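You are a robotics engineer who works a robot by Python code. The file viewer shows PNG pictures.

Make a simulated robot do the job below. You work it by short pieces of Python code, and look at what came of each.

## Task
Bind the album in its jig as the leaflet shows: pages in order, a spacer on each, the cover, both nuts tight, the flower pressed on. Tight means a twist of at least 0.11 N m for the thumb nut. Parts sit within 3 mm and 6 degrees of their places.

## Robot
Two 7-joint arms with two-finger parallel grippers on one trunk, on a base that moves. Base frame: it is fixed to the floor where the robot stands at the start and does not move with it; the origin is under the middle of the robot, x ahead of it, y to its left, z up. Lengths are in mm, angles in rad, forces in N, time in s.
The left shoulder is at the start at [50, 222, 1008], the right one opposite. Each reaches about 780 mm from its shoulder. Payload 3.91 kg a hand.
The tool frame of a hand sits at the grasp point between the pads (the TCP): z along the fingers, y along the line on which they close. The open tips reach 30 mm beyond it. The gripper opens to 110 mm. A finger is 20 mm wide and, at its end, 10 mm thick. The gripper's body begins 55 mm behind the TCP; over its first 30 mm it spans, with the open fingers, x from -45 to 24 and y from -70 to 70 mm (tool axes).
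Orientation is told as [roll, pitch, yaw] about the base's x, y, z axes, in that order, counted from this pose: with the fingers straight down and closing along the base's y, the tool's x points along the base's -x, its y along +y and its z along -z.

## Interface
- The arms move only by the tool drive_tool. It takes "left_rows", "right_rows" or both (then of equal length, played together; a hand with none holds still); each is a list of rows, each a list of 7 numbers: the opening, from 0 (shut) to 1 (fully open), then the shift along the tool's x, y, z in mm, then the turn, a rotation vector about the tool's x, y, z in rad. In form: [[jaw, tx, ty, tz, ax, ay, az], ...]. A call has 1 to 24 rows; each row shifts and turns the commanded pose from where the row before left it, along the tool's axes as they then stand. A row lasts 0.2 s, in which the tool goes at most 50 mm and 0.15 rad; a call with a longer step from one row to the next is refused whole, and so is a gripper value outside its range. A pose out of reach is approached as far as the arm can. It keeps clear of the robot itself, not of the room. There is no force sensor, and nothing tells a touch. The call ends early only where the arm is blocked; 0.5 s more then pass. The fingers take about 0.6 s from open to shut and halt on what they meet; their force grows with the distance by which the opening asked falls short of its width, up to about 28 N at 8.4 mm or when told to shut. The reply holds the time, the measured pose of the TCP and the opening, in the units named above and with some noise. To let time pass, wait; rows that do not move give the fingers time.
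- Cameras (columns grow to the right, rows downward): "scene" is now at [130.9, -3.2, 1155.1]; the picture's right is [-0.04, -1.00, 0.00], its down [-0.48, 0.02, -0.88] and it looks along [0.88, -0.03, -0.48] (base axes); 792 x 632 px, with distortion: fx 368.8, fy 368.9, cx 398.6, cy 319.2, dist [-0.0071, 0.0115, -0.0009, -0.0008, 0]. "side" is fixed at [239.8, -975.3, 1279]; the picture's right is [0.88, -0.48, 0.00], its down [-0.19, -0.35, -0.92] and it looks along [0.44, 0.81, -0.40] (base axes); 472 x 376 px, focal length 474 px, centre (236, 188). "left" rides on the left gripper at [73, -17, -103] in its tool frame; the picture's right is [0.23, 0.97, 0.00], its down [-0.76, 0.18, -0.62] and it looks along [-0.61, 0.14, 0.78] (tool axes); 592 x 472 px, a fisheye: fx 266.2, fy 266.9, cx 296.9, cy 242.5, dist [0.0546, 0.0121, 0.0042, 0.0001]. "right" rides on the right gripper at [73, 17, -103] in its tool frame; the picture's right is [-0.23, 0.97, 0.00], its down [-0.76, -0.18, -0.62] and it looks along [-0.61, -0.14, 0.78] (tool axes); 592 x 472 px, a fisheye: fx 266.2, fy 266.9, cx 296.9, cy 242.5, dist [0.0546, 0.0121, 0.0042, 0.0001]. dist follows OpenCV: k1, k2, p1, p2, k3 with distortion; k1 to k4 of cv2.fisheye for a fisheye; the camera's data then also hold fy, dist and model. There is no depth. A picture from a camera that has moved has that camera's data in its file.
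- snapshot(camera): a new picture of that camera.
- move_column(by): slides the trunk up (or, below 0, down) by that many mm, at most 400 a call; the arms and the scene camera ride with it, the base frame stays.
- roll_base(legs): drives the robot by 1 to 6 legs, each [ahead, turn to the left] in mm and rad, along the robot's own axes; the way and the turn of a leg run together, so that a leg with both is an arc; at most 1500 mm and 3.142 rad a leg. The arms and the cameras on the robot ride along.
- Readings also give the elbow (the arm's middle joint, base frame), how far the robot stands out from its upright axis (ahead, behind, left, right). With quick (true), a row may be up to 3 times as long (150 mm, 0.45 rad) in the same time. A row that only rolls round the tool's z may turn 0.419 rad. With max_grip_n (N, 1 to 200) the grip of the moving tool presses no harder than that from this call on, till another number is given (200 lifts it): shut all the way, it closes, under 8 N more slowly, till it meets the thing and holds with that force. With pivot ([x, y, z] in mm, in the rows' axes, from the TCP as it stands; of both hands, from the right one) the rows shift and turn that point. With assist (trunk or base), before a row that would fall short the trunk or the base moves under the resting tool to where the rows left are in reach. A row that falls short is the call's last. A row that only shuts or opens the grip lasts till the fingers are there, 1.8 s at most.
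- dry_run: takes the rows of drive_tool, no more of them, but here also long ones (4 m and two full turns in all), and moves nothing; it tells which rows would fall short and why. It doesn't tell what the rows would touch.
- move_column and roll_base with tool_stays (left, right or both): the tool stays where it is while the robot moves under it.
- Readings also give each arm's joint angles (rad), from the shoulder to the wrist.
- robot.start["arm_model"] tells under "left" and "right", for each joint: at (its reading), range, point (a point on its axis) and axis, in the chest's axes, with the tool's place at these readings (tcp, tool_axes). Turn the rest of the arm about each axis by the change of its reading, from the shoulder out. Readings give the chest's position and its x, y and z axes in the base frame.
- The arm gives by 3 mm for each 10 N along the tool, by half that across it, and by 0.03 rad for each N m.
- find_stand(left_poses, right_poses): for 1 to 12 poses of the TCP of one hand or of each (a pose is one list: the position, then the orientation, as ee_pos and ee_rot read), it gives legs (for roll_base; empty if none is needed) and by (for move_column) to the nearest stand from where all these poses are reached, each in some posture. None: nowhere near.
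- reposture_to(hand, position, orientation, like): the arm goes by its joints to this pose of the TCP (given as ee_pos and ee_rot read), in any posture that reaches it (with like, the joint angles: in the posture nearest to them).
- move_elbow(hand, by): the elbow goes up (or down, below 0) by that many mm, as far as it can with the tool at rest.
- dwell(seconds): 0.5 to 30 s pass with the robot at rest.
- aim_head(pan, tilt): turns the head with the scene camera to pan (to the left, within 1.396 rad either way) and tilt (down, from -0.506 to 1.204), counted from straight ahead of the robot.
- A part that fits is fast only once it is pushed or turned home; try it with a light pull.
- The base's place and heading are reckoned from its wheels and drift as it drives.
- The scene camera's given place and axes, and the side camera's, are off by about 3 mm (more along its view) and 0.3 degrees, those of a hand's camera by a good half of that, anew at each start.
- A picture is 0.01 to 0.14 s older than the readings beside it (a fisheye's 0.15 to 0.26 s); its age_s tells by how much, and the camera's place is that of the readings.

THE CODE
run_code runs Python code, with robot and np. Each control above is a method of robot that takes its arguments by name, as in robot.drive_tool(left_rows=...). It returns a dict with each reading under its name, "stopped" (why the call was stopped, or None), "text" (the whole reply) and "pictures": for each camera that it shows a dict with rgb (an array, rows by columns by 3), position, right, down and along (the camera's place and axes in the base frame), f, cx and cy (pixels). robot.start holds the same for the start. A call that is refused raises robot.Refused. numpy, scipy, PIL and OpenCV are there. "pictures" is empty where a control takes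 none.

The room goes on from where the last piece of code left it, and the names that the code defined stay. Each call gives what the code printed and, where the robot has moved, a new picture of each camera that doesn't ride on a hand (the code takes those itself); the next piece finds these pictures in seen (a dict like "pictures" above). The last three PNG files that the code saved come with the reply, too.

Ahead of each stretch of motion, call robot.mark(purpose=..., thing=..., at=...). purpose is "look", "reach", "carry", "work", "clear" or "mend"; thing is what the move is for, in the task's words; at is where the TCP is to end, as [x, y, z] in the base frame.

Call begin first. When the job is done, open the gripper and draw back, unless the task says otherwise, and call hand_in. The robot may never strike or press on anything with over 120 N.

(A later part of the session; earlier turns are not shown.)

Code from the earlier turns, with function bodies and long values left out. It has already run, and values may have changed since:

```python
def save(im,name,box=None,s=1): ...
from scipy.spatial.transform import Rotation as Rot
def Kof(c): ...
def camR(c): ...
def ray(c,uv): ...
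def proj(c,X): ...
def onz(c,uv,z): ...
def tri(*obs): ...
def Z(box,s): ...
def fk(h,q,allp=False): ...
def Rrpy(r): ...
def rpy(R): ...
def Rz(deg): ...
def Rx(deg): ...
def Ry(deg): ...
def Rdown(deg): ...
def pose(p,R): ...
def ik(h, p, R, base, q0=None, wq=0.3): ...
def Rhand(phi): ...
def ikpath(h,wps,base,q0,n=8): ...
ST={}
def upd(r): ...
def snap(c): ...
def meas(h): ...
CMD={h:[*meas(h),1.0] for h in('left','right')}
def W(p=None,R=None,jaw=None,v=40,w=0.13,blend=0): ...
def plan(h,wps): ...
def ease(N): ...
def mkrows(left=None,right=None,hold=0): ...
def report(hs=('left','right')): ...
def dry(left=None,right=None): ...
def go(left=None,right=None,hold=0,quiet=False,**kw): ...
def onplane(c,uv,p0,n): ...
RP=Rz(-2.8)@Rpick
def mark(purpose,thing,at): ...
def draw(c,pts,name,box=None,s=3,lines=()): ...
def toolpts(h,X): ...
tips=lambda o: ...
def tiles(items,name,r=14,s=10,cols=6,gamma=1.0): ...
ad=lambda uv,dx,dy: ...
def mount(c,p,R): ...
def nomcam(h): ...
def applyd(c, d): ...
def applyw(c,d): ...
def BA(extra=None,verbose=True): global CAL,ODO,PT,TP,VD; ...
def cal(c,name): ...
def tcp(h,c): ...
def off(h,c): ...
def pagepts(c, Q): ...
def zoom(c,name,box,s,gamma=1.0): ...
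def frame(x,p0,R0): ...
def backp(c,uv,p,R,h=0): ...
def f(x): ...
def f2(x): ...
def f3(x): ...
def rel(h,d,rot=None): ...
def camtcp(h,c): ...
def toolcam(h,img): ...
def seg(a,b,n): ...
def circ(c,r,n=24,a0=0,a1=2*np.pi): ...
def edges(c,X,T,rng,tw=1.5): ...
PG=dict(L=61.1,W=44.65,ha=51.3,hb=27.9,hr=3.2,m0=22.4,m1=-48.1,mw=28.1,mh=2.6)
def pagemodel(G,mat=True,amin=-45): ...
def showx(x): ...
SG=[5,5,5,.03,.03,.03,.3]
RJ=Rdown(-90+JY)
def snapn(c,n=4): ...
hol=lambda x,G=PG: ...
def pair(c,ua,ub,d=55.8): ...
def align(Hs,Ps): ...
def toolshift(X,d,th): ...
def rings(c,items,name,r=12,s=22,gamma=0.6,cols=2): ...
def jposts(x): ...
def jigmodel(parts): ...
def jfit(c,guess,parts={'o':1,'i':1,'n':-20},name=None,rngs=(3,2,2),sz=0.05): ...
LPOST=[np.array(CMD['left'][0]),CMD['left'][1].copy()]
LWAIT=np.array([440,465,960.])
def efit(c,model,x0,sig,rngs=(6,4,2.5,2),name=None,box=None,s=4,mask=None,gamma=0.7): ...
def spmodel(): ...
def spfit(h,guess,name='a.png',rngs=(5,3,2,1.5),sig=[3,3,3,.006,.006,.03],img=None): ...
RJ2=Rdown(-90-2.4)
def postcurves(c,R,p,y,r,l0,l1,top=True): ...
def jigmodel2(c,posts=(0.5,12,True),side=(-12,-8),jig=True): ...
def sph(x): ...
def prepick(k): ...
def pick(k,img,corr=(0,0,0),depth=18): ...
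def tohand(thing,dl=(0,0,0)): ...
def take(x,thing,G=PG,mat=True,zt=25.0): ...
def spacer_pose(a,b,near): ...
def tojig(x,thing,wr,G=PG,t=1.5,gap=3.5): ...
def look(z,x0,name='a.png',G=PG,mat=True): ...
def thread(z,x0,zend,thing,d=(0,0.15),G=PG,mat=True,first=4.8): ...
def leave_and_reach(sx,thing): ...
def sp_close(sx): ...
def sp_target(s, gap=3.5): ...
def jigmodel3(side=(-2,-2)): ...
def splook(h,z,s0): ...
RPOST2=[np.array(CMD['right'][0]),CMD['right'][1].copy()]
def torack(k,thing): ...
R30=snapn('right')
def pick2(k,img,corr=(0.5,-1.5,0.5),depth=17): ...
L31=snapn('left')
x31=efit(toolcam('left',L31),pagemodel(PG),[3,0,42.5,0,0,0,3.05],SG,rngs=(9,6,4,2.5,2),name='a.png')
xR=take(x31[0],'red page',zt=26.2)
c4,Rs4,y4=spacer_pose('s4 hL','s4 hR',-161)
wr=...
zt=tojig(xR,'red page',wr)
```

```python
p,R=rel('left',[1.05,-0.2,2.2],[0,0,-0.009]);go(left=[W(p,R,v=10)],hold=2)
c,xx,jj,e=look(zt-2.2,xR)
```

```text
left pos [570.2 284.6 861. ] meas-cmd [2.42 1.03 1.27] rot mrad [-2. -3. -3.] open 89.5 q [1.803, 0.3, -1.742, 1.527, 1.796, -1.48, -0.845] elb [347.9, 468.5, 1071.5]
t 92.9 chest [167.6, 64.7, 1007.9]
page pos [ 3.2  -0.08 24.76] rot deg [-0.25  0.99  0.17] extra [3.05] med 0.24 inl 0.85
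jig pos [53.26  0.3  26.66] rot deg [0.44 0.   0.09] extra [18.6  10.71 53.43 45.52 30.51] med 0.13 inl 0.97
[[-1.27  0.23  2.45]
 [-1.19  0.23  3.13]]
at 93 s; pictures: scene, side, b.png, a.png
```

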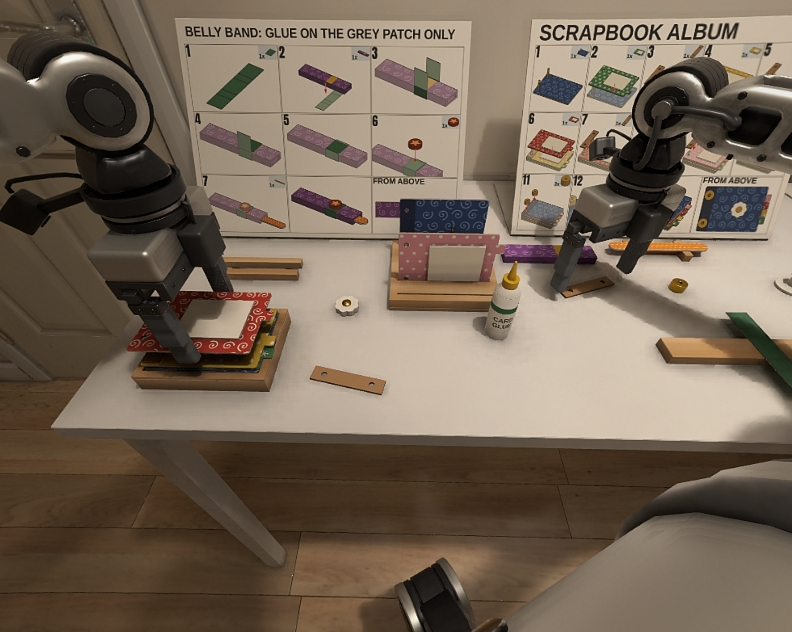

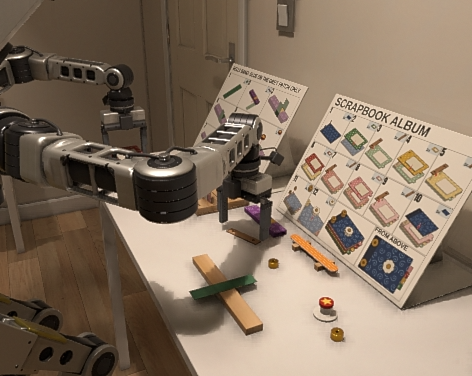

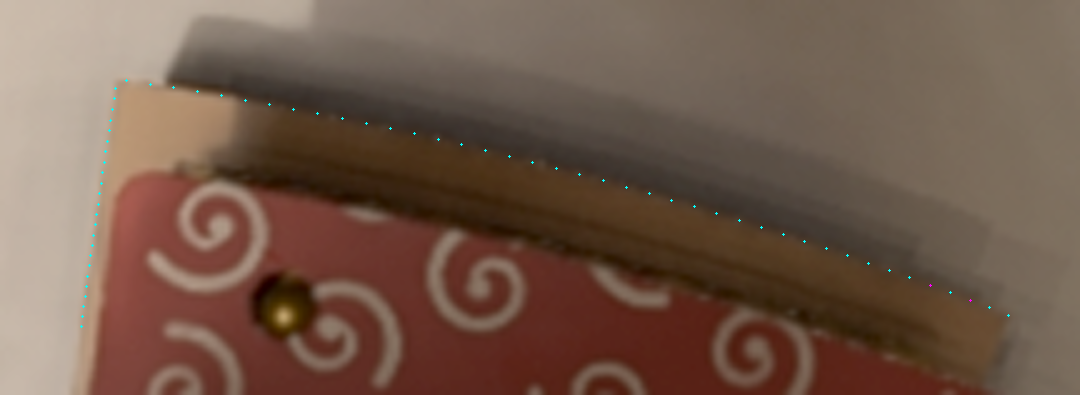

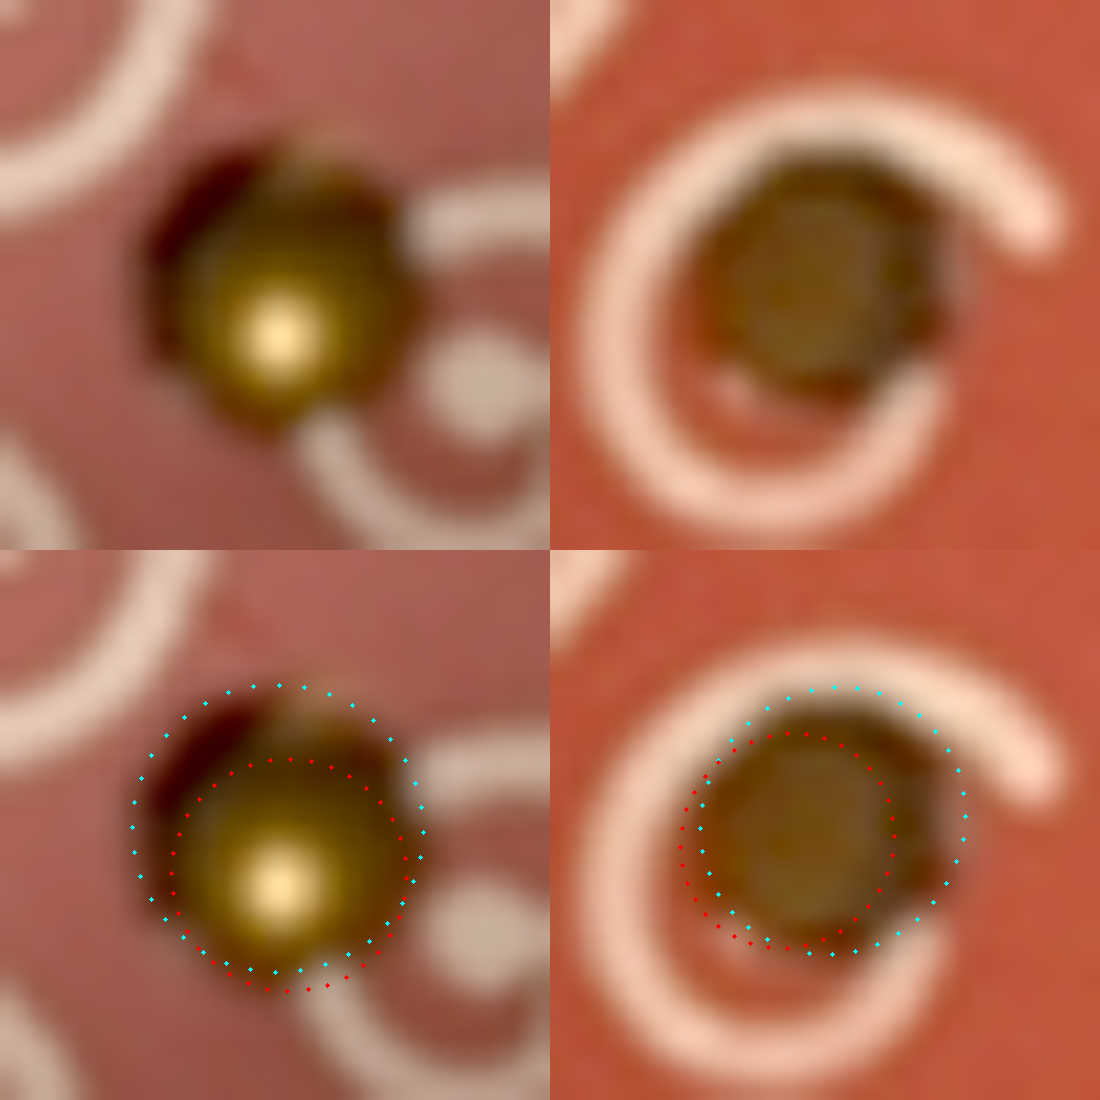

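```python
p,R=rel('left',[-1.1,0.15,0.2]);go(left=[W(p,R,v=10)],hold=2)
c,xx,jj,e=look(zt-2.4,xR)
```

```text
left pos [568.  282.9 861.3] meas-cmd [0.11 0.44 1.77] rot mrad [-2. -3. -3.] open 89.5 q [1.805, 0.297, -1.738, 1.527, 1.798, -1.482, -0.841] elb [349.8, 472.3, 1073.0]
t 93.6 chest [167.6, 64.7, 1007.9]
page pos [ 3.17 -0.07 24.76] rot deg [-0.22  0.98  0.19] extra [3.07] med 0.22 inl 0.90
jig pos [54.4   0.52 26.46] rot deg [0.44 0.01 0.13] extra [18.6  10.71 53.43 45.52 30.51] med 0.10 inl 0.98
[[-0.1   0.43  2.26]
 [-0.04  0.43  2.9 ]]
at 94 s; pictures: scene, side, b.png, a.png
```

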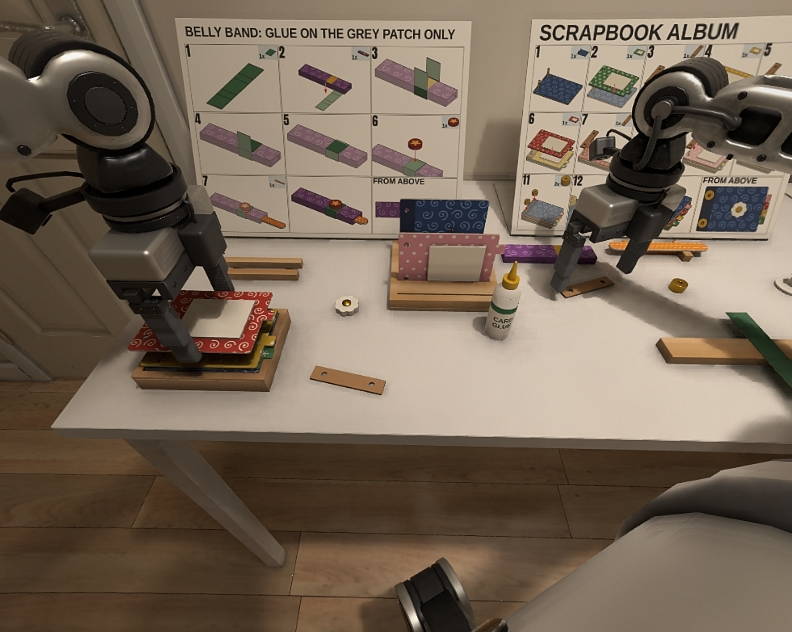

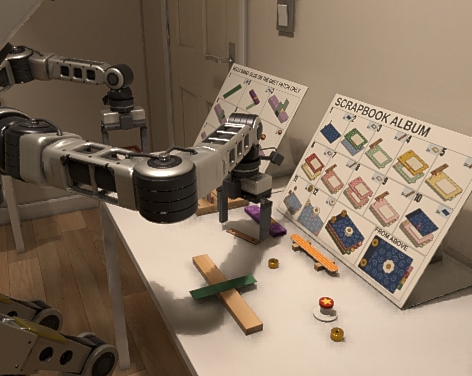

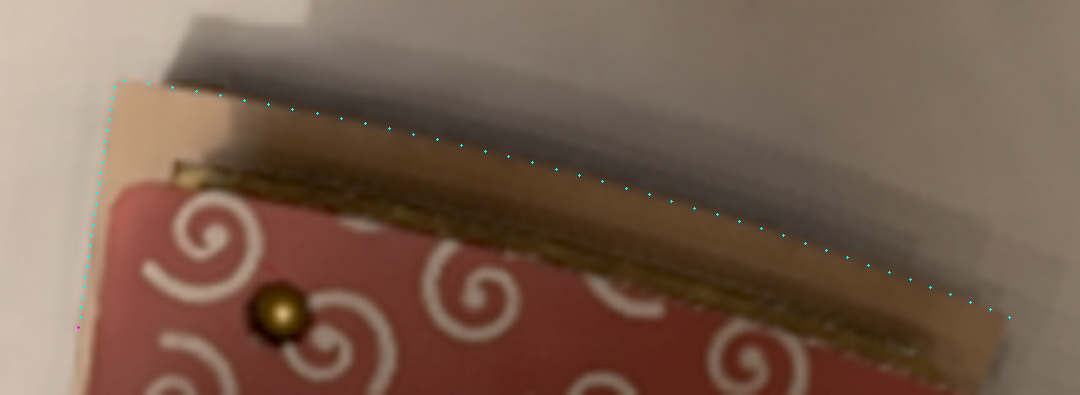

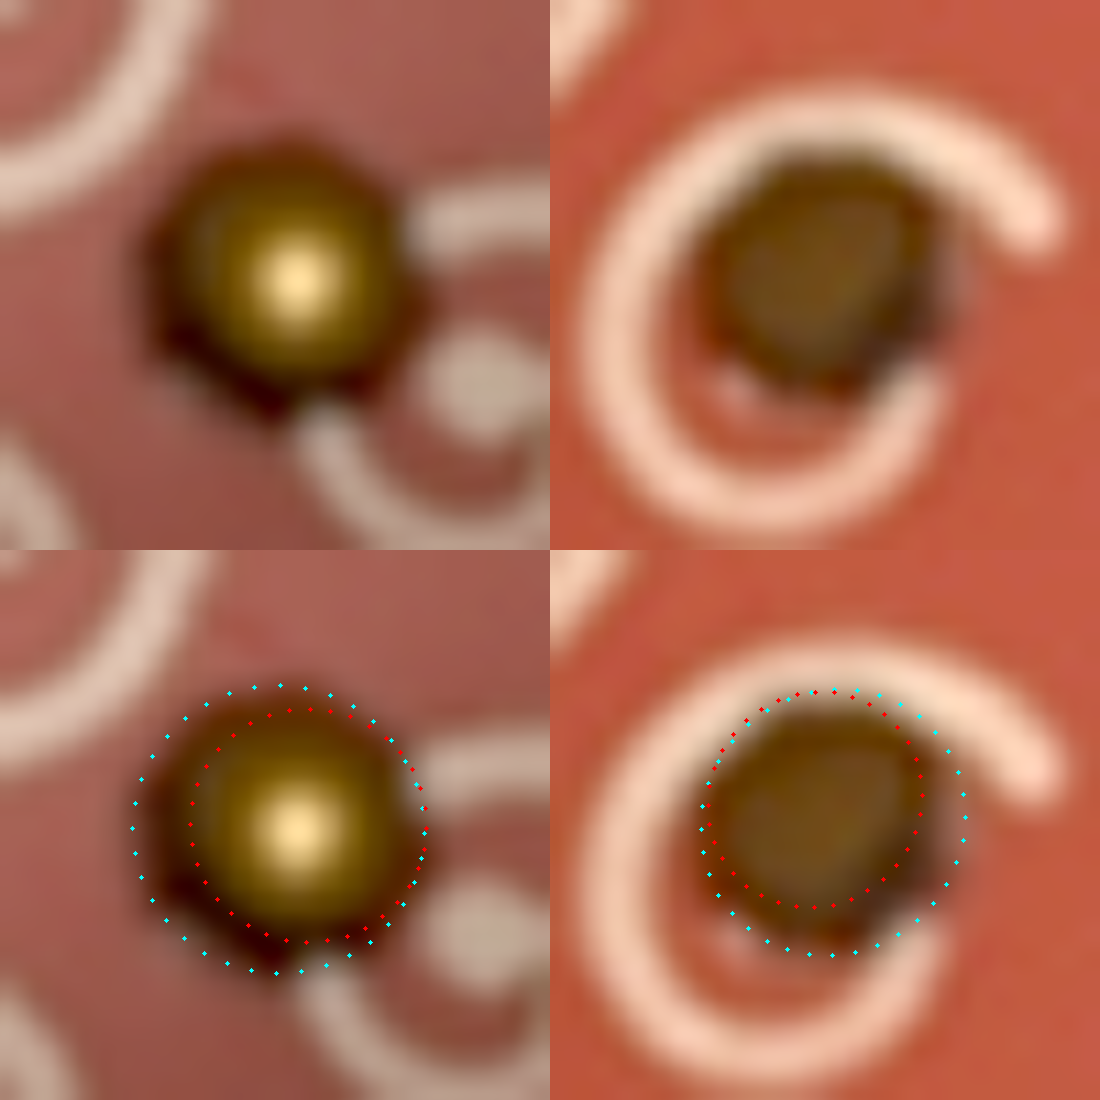

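```python
def thread(z,x0,zend,thing,d=(0,0.15),G=PG,mat=True,first=4.8):
    p,R=rel('left',[d[0],d[1],first]);go(left=[W(p,R,v=2)],hold=2,quiet=True)
    c,xx,jj,e=look(z-first,x0,G=G,mat=mat)
    dz=hol(xx,G)[:,2]-hol(x0,G)[:,2];print('hole rise',dz)
    if np.abs(dz).max()>1.0: print('NOT through');return False
    em=e.mean(0)
    p,R=rel('left',[0.7*em[0],0.7*em[1],z-first-zend]);mark('carry',thing,p);go(left=[W(p,R,v=6)],hold=2)
    L=snapn('left');c=toolcam('left',L)
    x=efit(c,pagemodel(G,mat),x0,SG,name='b.png');print('page',showx(x))
    j=jfit(c,[jj[0],jj[1],zend],parts={'o':1,'n':-20,'f':-10},sz=2);print('jig',showx(j))
    return True
ok=thread(zt-2.4,xx,7.8,'red page',d=(0,0.2))
sx,c=spfit('right',[0,0,45],name='c.png')
```

```text
page pos [ 3.22 -0.06 24.71] rot deg [-0.11  1.08  0.16] extra [3.19] med 0.23 inl 0.87
jig pos [55.38  0.32 21.66] rot deg [0.44 0.01 0.12] extra [18.6  10.71 53.43 45.52 30.51] med 0.08 inl 0.97
[[ 0.85  0.24 -2.35]
 [ 0.9   0.24 -1.82]]
hole rise [-0.19 -0.09]
left pos [570.1 284.6 842.3] meas-cmd [1.83 1.54 1.43] rot mrad [-2. -3. -3.] open 89.5 q [1.768, 0.297, -1.756, 1.531, 1.763, -1.452, -0.838] elb [351.5, 466.9, 1059.6]
t 96.2 chest [167.5, 64.7, 1007.9]
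page pos [ 3.3  -0.17 24.6 ] rot deg [-0.47  1.55  0.06] extra [3.94] med 0.31 inl 0.81
jig pos [53.97 -0.56  8.84] rot deg [ 0.44 -0.    0.13] extra [18.6  10.71 53.43 45.52 30.51] med 0.11 inl 0.95
spacer pos [ 1.41 -0.19 45.27] rot deg [-0.23 -0.51  0.33] extra [41.9   9.    2.99  2.23] med 0.16 inl 0.98
at 96 s; pictures: scene, side, a.png, b.png, c.png
```

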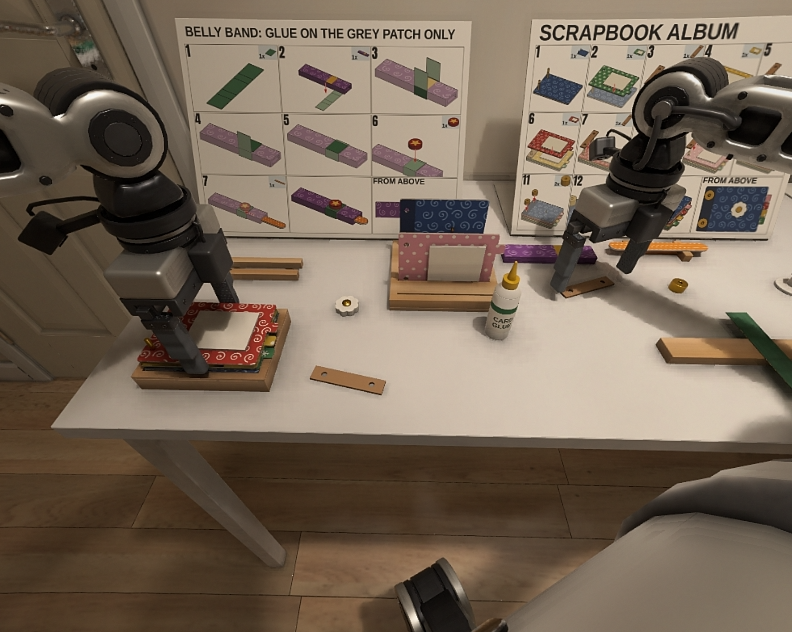

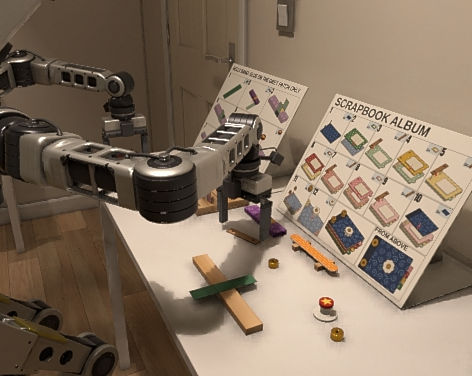

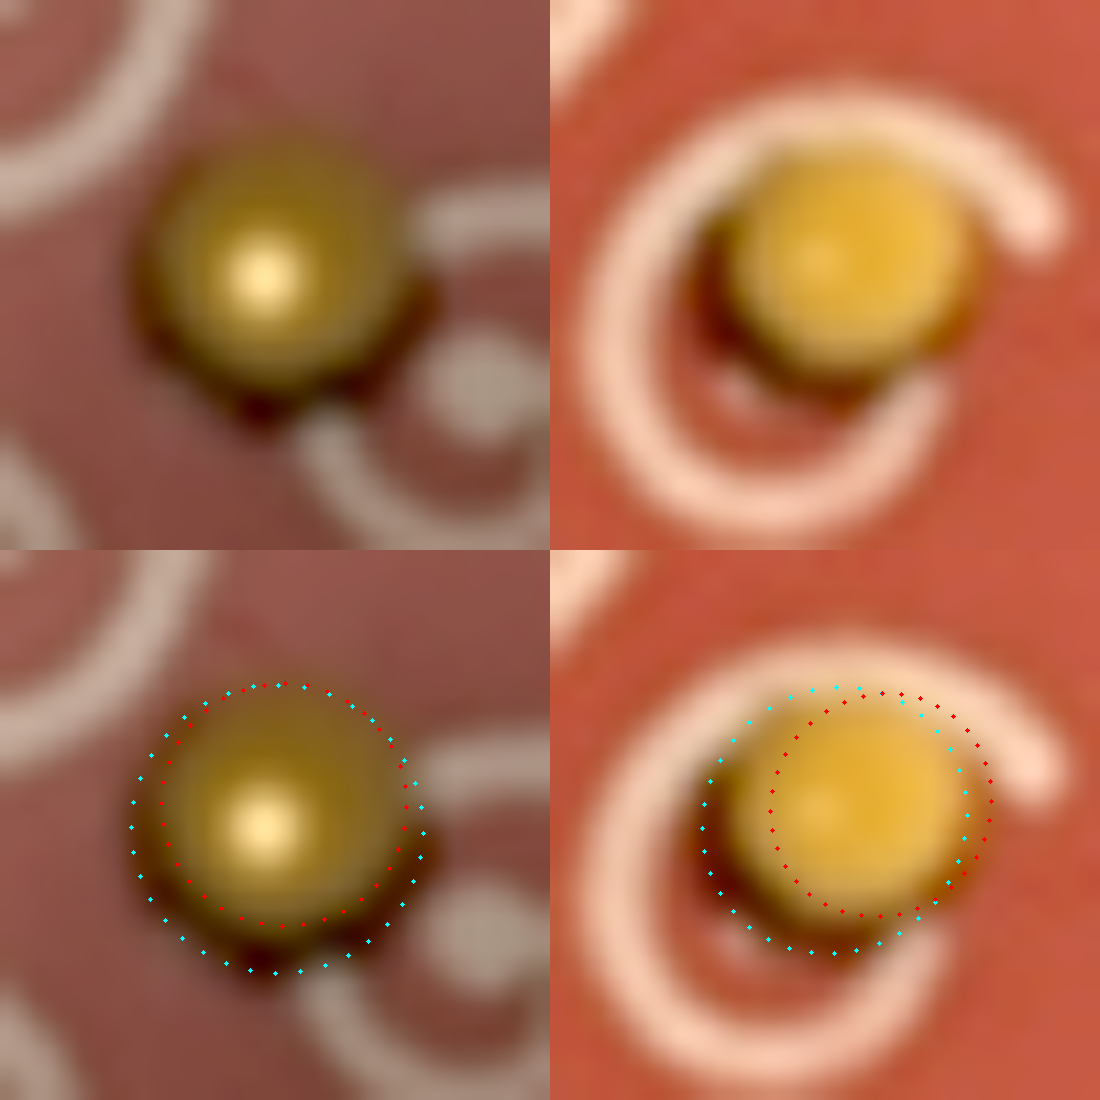

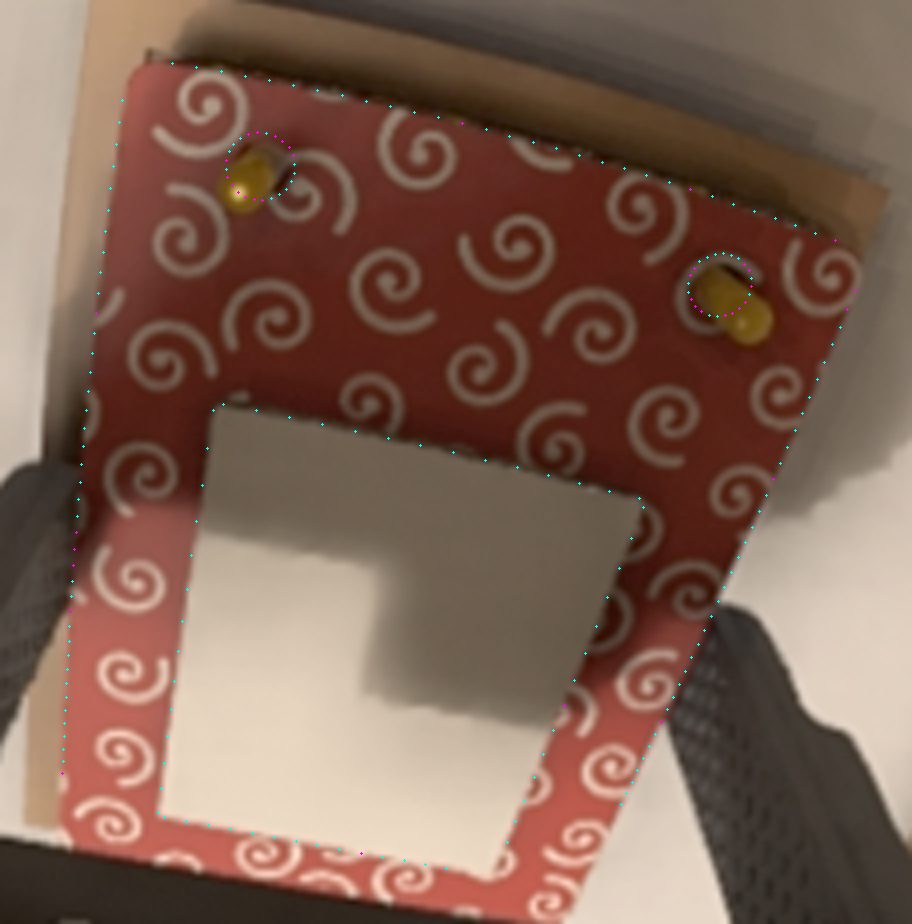

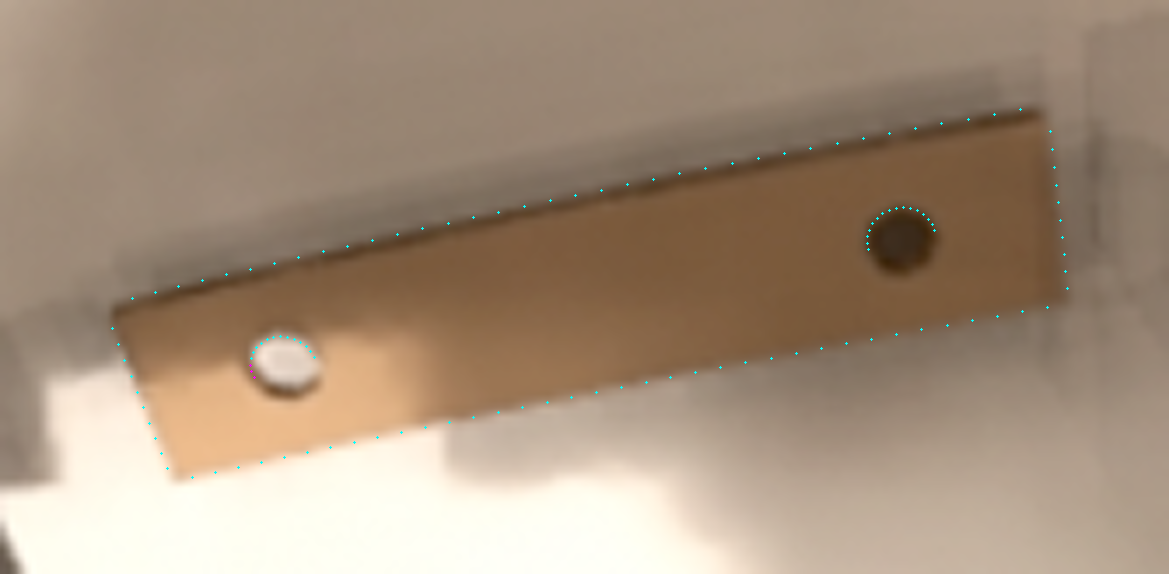

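```python
def release_page(thing,zg,G=PG,mat=True,dz=0.8):
    mark('clear',thing,LWAIT)
    p,R=rel('left',[0,0,dz])
    go(left=[W(p,jaw=102/110)],hold=3,max_grip_n=200,quiet=True)
    L=snapn('left');c=toolcam('left',L)
    x=efit(c,pagemodel(G,mat),[3,0,27,0,0,0,3.05],[5,5,5,.03,.03,.03,.1],name='b.png');print('page',showx(x))
    j=jfit(c,[54.1,0,zg],parts={'o':1,'n':-20,'f':-10},sz=2);print('jig',showx(j));print(hol(x[0],G)-jposts(j[0]))
    return L
L=release_page('red page',8)
sx,c=leave_and_reach(sx,'red page')
```

```text
page pos [ 3.57 -0.03 24.5 ] rot deg [-0.67  1.27  0.09] extra [3.18] med 0.44 inl 0.72
jig pos [53.97 -0.6   8.01] rot deg [0.44 0.01 0.12] extra [18.6  10.71 53.43 45.52 30.51] med 0.10 inl 0.96
[[ 0.87  0.65 15.89]
 [ 0.89  0.64 14.8 ]]
left pos [441.1 467.2 964. ] meas-cmd [1.1 2.2 4. ] rot mrad [-3. -1. -2.] open 107.3 q [2.018, 0.951, -1.663, 1.805, 1.89, -1.772, -1.178] elb [176.8, 569.4, 1089.4]
right pos [ 679.7 -194.4  810.1] meas-cmd [-0.94 -1.24 -0.23] rot mrad [0. 0. 1.] open 104.0 q [1.363, 1.553, -1.388, 1.866, -1.58, 1.546, 0.414] elb [455.7, -372.1, 1008.9]
t 99.9 chest [169.0, 65.2, 1010.0]
spacer pos [ 0.23 -0.25 28.36] rot deg [-0.25 -0.55 -0.22] extra [41.9   9.    3.02  2.26] med 0.16 inl 0.97
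at 100 s; pictures: scene, side, b.png, a.png
```

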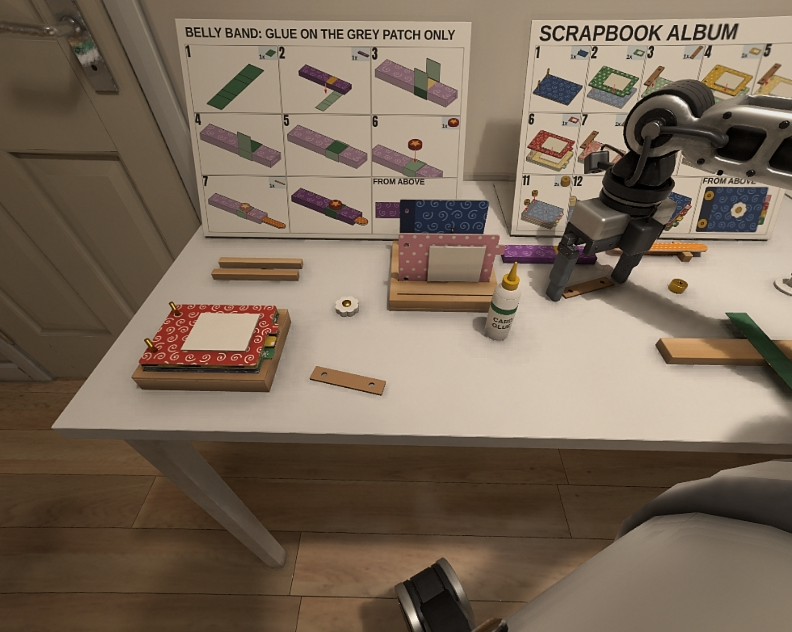

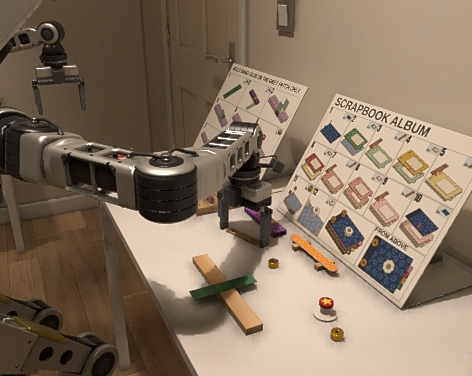

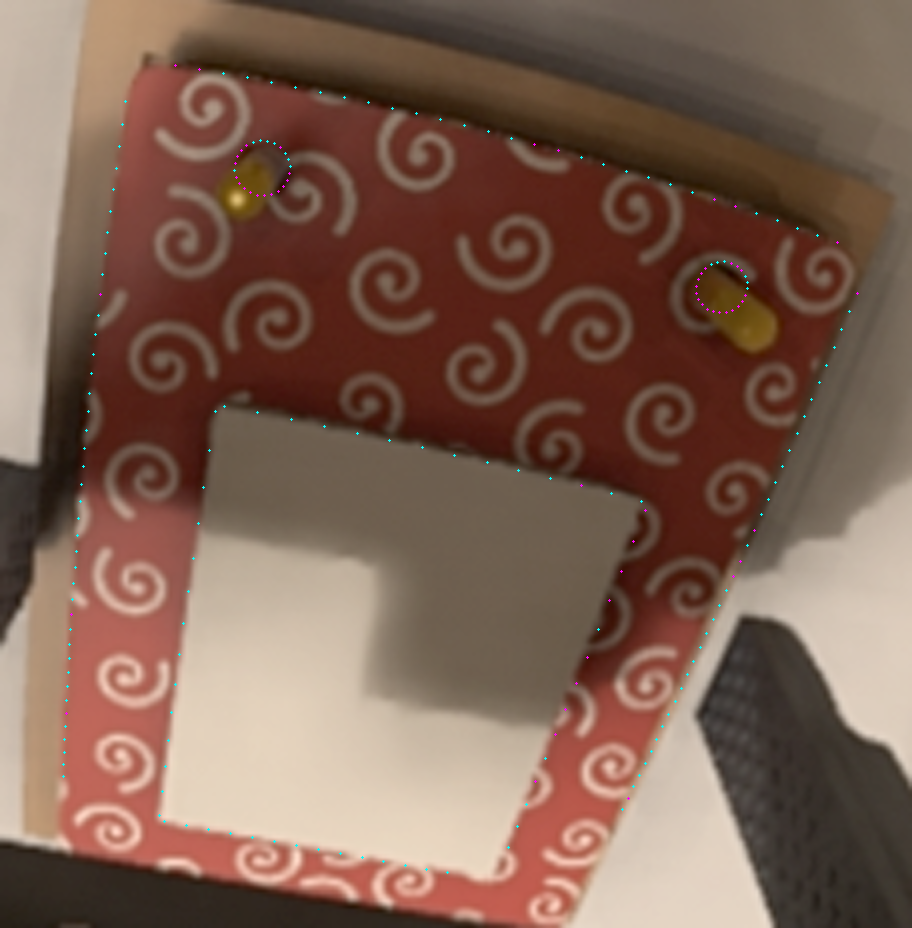

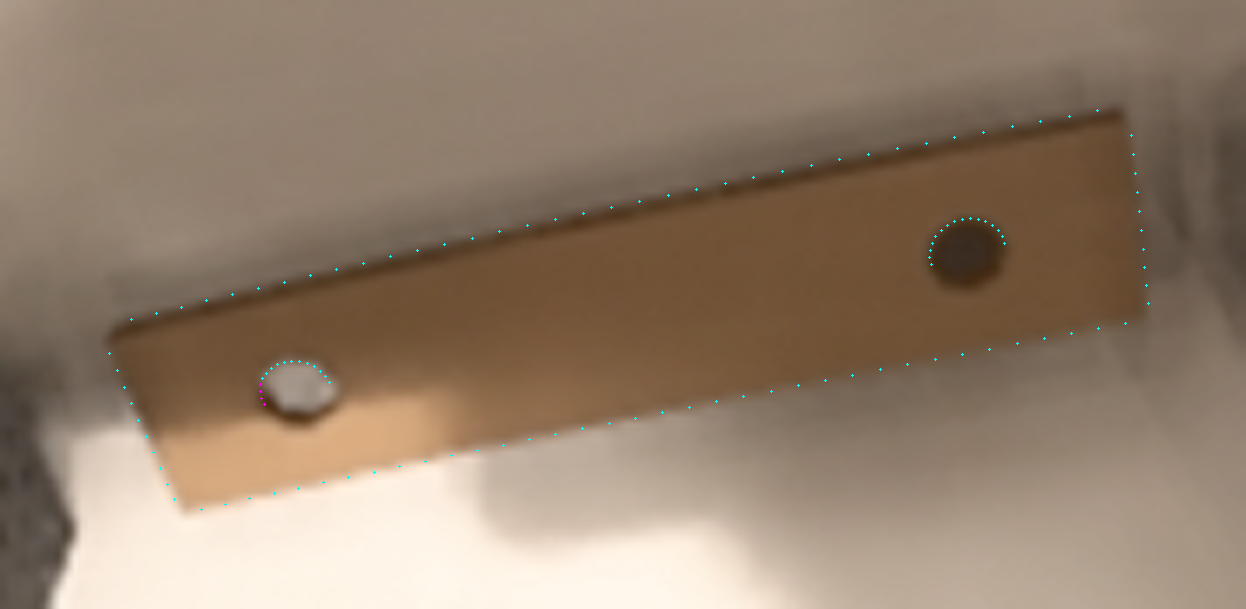

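```python
save(snapn('scene')['rgb'],'c.png',(125,285,305,400),7)
def pagemodel2(G):
    def m(x):
        L_,W_=G['L'],G['W']
        S=[seg((L_-5,-W_,0),(-45,-W_,0),30),seg((L_,-W_+5,0),(L_,W_-5,0),20),seg((G['m0'],-G['mw']+1,-G['mh']),(G['m0'],G['mw']-1,-G['mh']),24),seg((G['m1'],-G['mw']+1,-G['mh']),(G['m1'],G['mw']-8,-G['mh']),24),seg((G['m0']-1,-G['mw'],-G['mh']),(G['m1']+1,-G['mw'],-G['mh']),24),seg((G['m0']-1,G['mw'],-G['mh']),(G['m1']+8,G['mw'],-G['mh']),24)]
        R=Rot.from_rotvec(x[3:6]).as_matrix()
        return np.vstack([a for a,b in S])@R.T+x[:3],np.vstack([b for a,b in S])@R.T
    return m
print(showx(efit(toolcam('left',L),pagemodel2(PG),[3,0,27,0,0.012,0],[3,3,3,.005,.01,.02],rngs=(3,2,2))))
s=sp_close(sx)
def sp_target(s,gap=3.0):
    return RPOST2[0]+RJ2@(np.array([0,-0.2,25.7])-s[:3]-[0,0,2.1+gap]),s[2]+2.1+gap
rp,zt=sp_target(s);p0=CMD['right'][0]
wr=[W(p0+[0,5,135],v=35,blend=50),W([610,40,945],Rdown(-120),v=48,blend=40),W(rp+[0,-25,25],RJ2,v=48,blend=18),W(rp,v=15)]
```

```text
pos [ 3.34 -0.11 25.51] rot deg [0.41 0.7  0.04] extra [] med 0.24 inl 0.92
right pos [ 680.5 -194.   809.8] meas-cmd [-0.1  -0.96  0.23] rot mrad [-0. -2. -1.] open 84.0 q [1.361, 1.553, -1.388, 1.862, -1.583, 1.545, 0.41] elb [455.7, -372.1, 1008.9]
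t 101.9 chest [168.8, 65.3, 1010.0]
spacer pos [-0.25 -0.17 27.59] rot deg [-0.12 -0.25 -0.11] extra [41.9   9.    3.04  2.25] med 0.20 inl 0.93
at 102 s; pictures: scene, side, c.png
```

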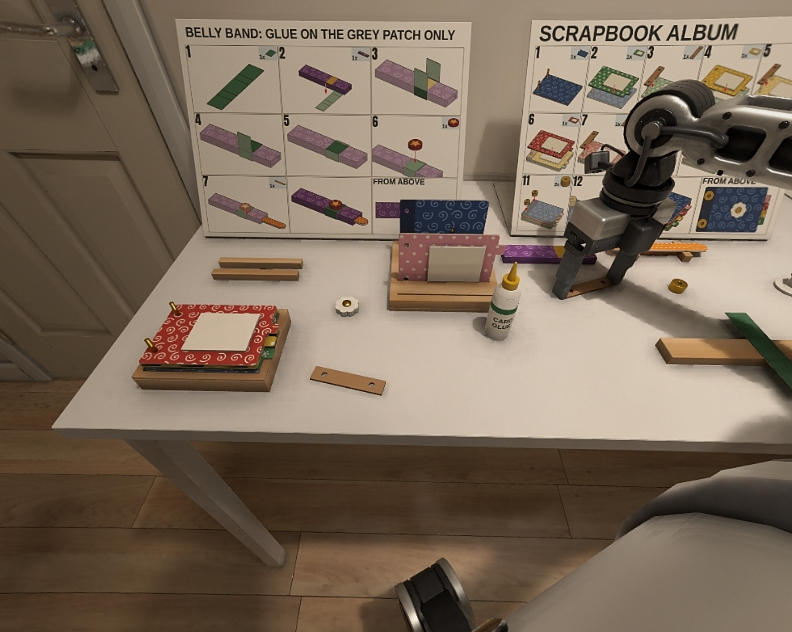

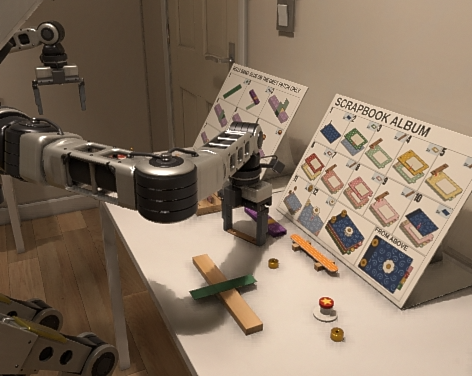

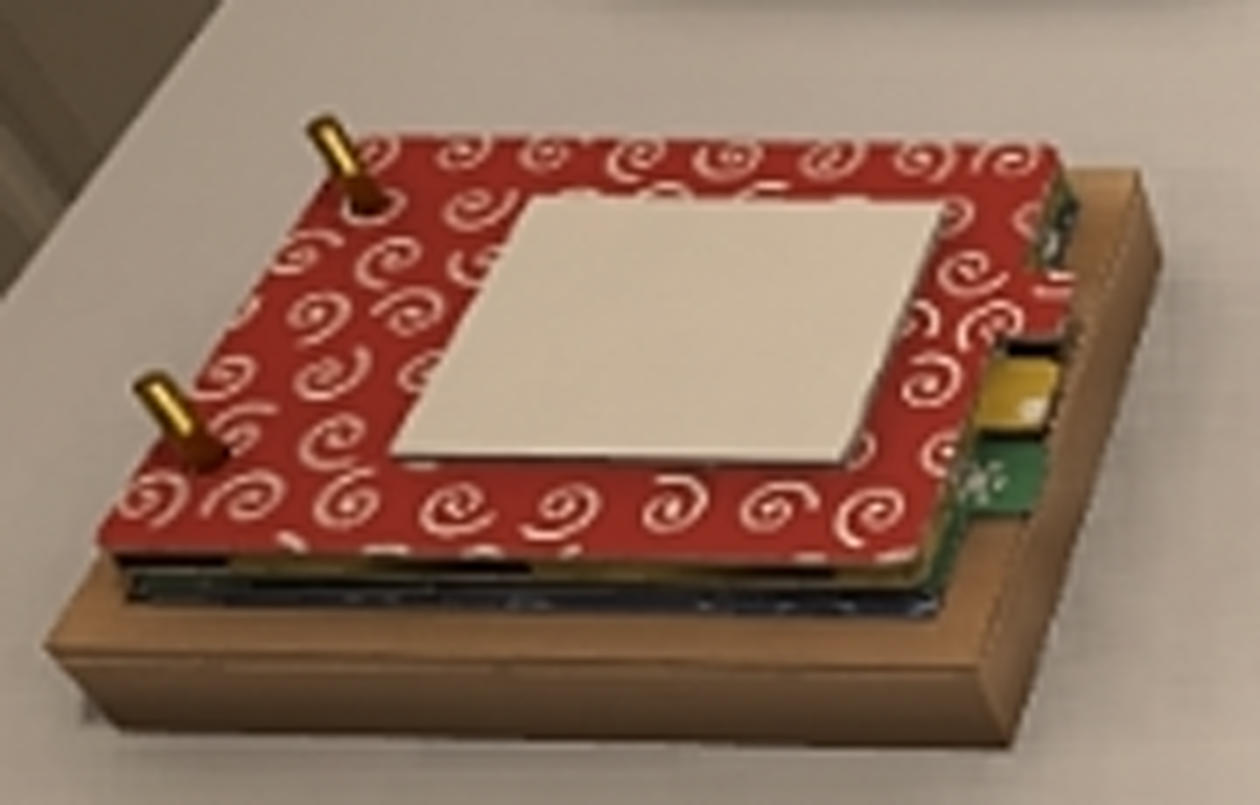

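```python
mark('carry','spacer',rp)
go(right=wr,hold=2)
def splook(h,z,s0):
    img=snapn(h);sx,c=spfit(h,s0,img=img,sig=[1,.5,.15,.003,.003,.01],rngs=(3,2,1.5),name=None)
    Hs=sph(sx)
    xb=efit(c,jigmodel3(),[*Hs.mean(0)[:2],z,0,0,0,53.6],[2,2,1,.003,.003,.01,.001],rngs=(4,2.5,2,1.5),name='b.png',s=6,box=(210,100,420,220));print('jig',showx(xb))
    Pp=sph(xb[0])+[-0.3,0.65,0];print(Pp-Hs)
    rings(c,[(Hs[i],[(Hs[i],3.2,(0,255,255)),(Pp[i],2.5,(255,0,0))]) for i in(0,1)],'a.png',r=11,s=23)
    return c,sx,xb[0]
c,s,jx=splook('right',zt,s[:3])
```

```text
right pos [572.7 340.4 868.3] meas-cmd [-0.78  0.56  2.23] rot mrad [-2.  3.  2.] open 84.0 q [1.667, -0.103, -1.536, 1.019, -1.497, 1.644, 0.031] elb [549.9, 50.5, 1037.2]
t 106.2 chest [168.1, 65.6, 1006.4]
spacer pos [-0.39 -0.18 27.67] rot deg [-0.05  0.01 -0.52] extra [41.9   9.    3.19  2.06] med 0.36 inl 0.74
jig pos [-0.24  0.25 30.45] rot deg [-0.01 -0.09 -0.08] extra [53.6] med 0.12 inl 0.91
[[ 0.06  1.08  2.77]
 [-0.37  1.08  2.81]]
at 106 s; pictures: scene, side, b.png, a.png
```

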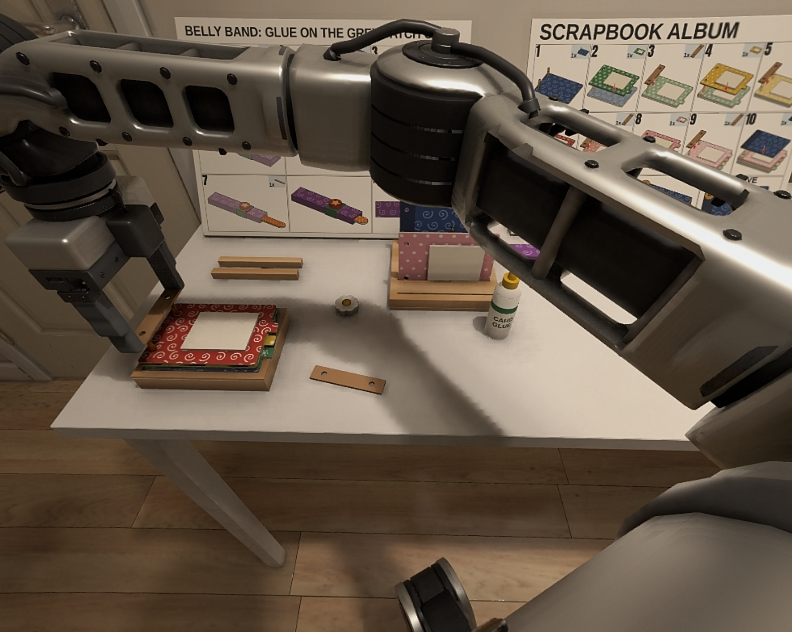

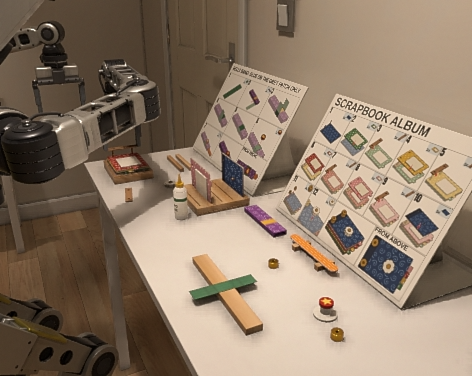

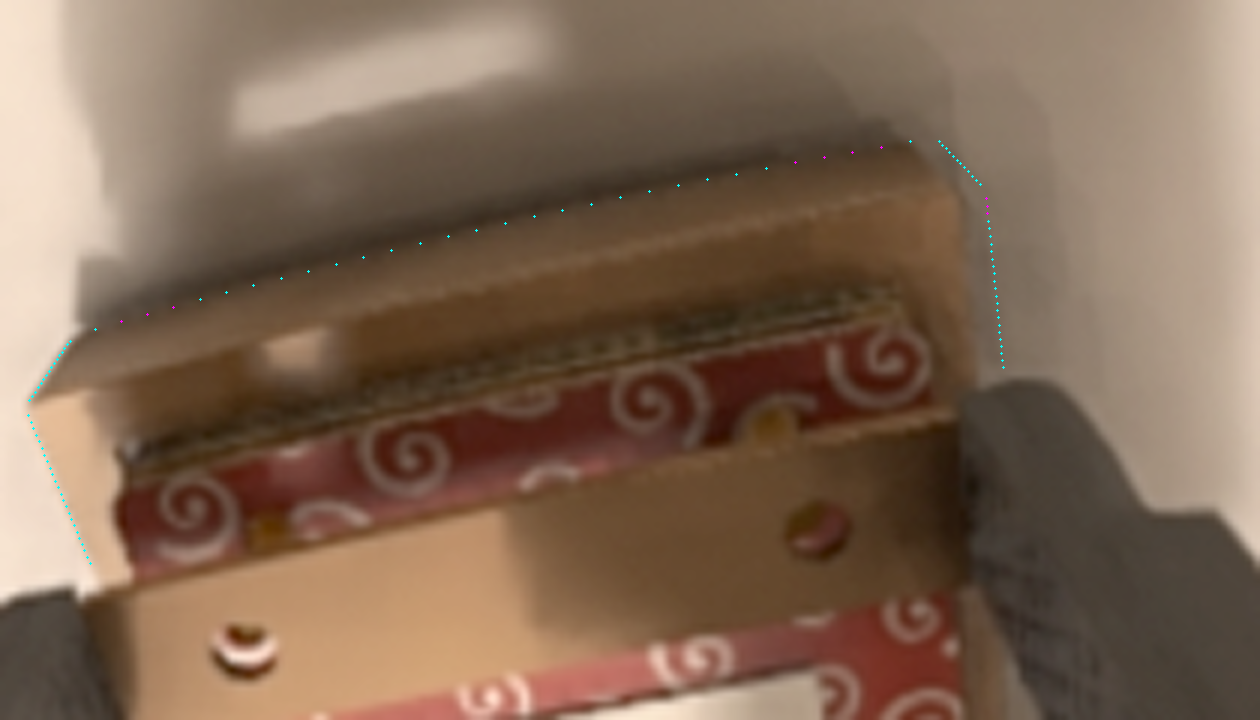

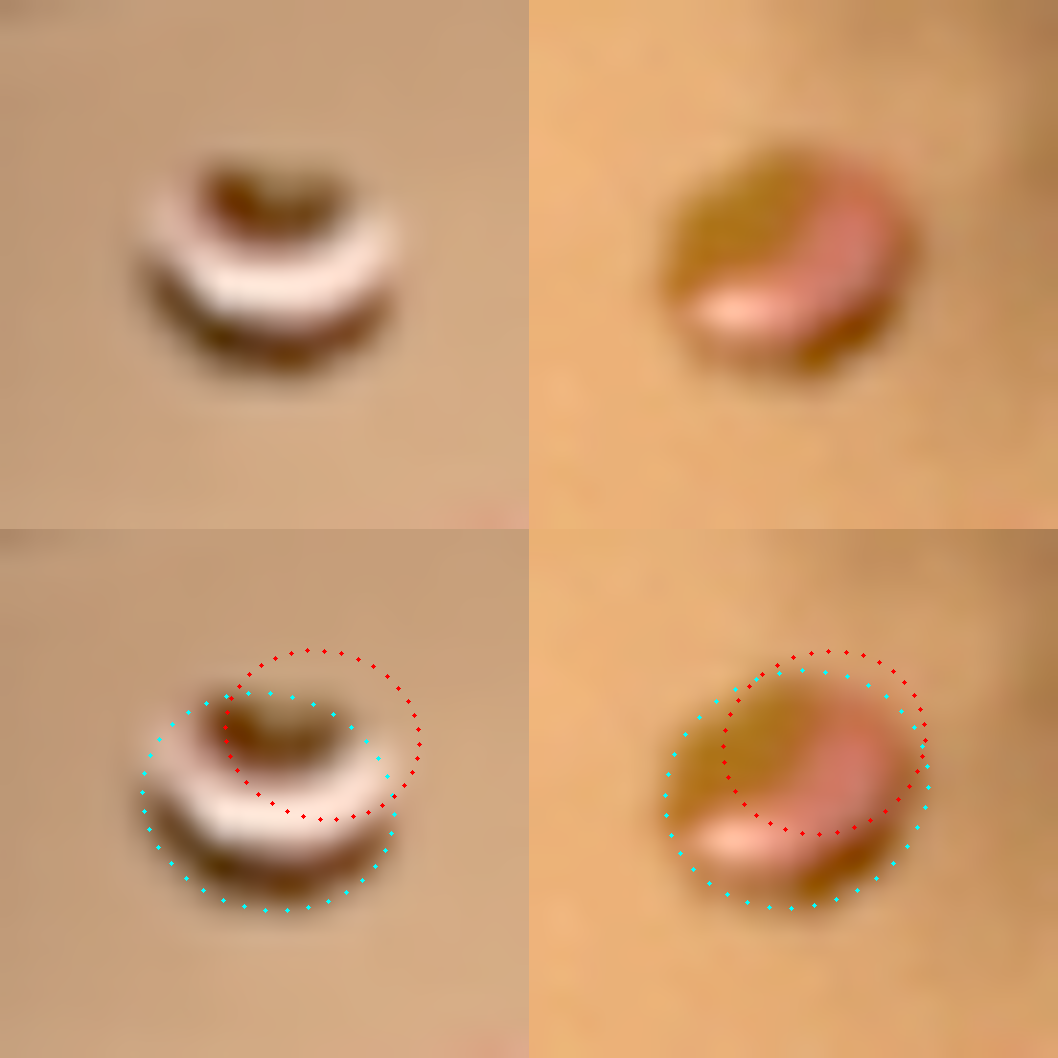

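```python
Hs=sph(s)
def tile2uv(cen,x,y,r=11,s=23):
    uv=proj(c,cen);return (round(uv[0])-r+(x+.5)/s-.5,round(uv[1])-r+(y+.5)/s-.5)
print(pair(c,tile2uv(Hs[0],278,168),tile2uv(Hs[1],722-529,190)))
xb=efit(c,jigmodel3(),[-1.5,-1.8,34,0,0,0,53.6],[2,2,1,.003,.003,.01,.001],rngs=(2.5,2,1.5),name='b.png',s=6,box=(210,100,420,220));print('jig',showx(xb))
Pp=sph(xb[0])+[-0.3,0.65,0];print(Pp-Hs)
rings(c,[(Hs[i],[(Hs[i],3.2,(0,255,255)),(Pp[i],2.5,(255,0,0))]) for i in(0,1)],'a.png',r=11,s=23)
```

```text
[[ -1.36 -29.06  34.53]
 [ -1.47  26.74  34.53]]
jig pos [-1.77 -1.86 35.38] rot deg [-0.04 -0.03 -0.09] extra [53.6] med 0.11 inl 0.92
[[-1.48 -1.03  7.72]
 [-1.9  -1.03  7.72]]
at 106 s; pictures: b.png, a.png
```

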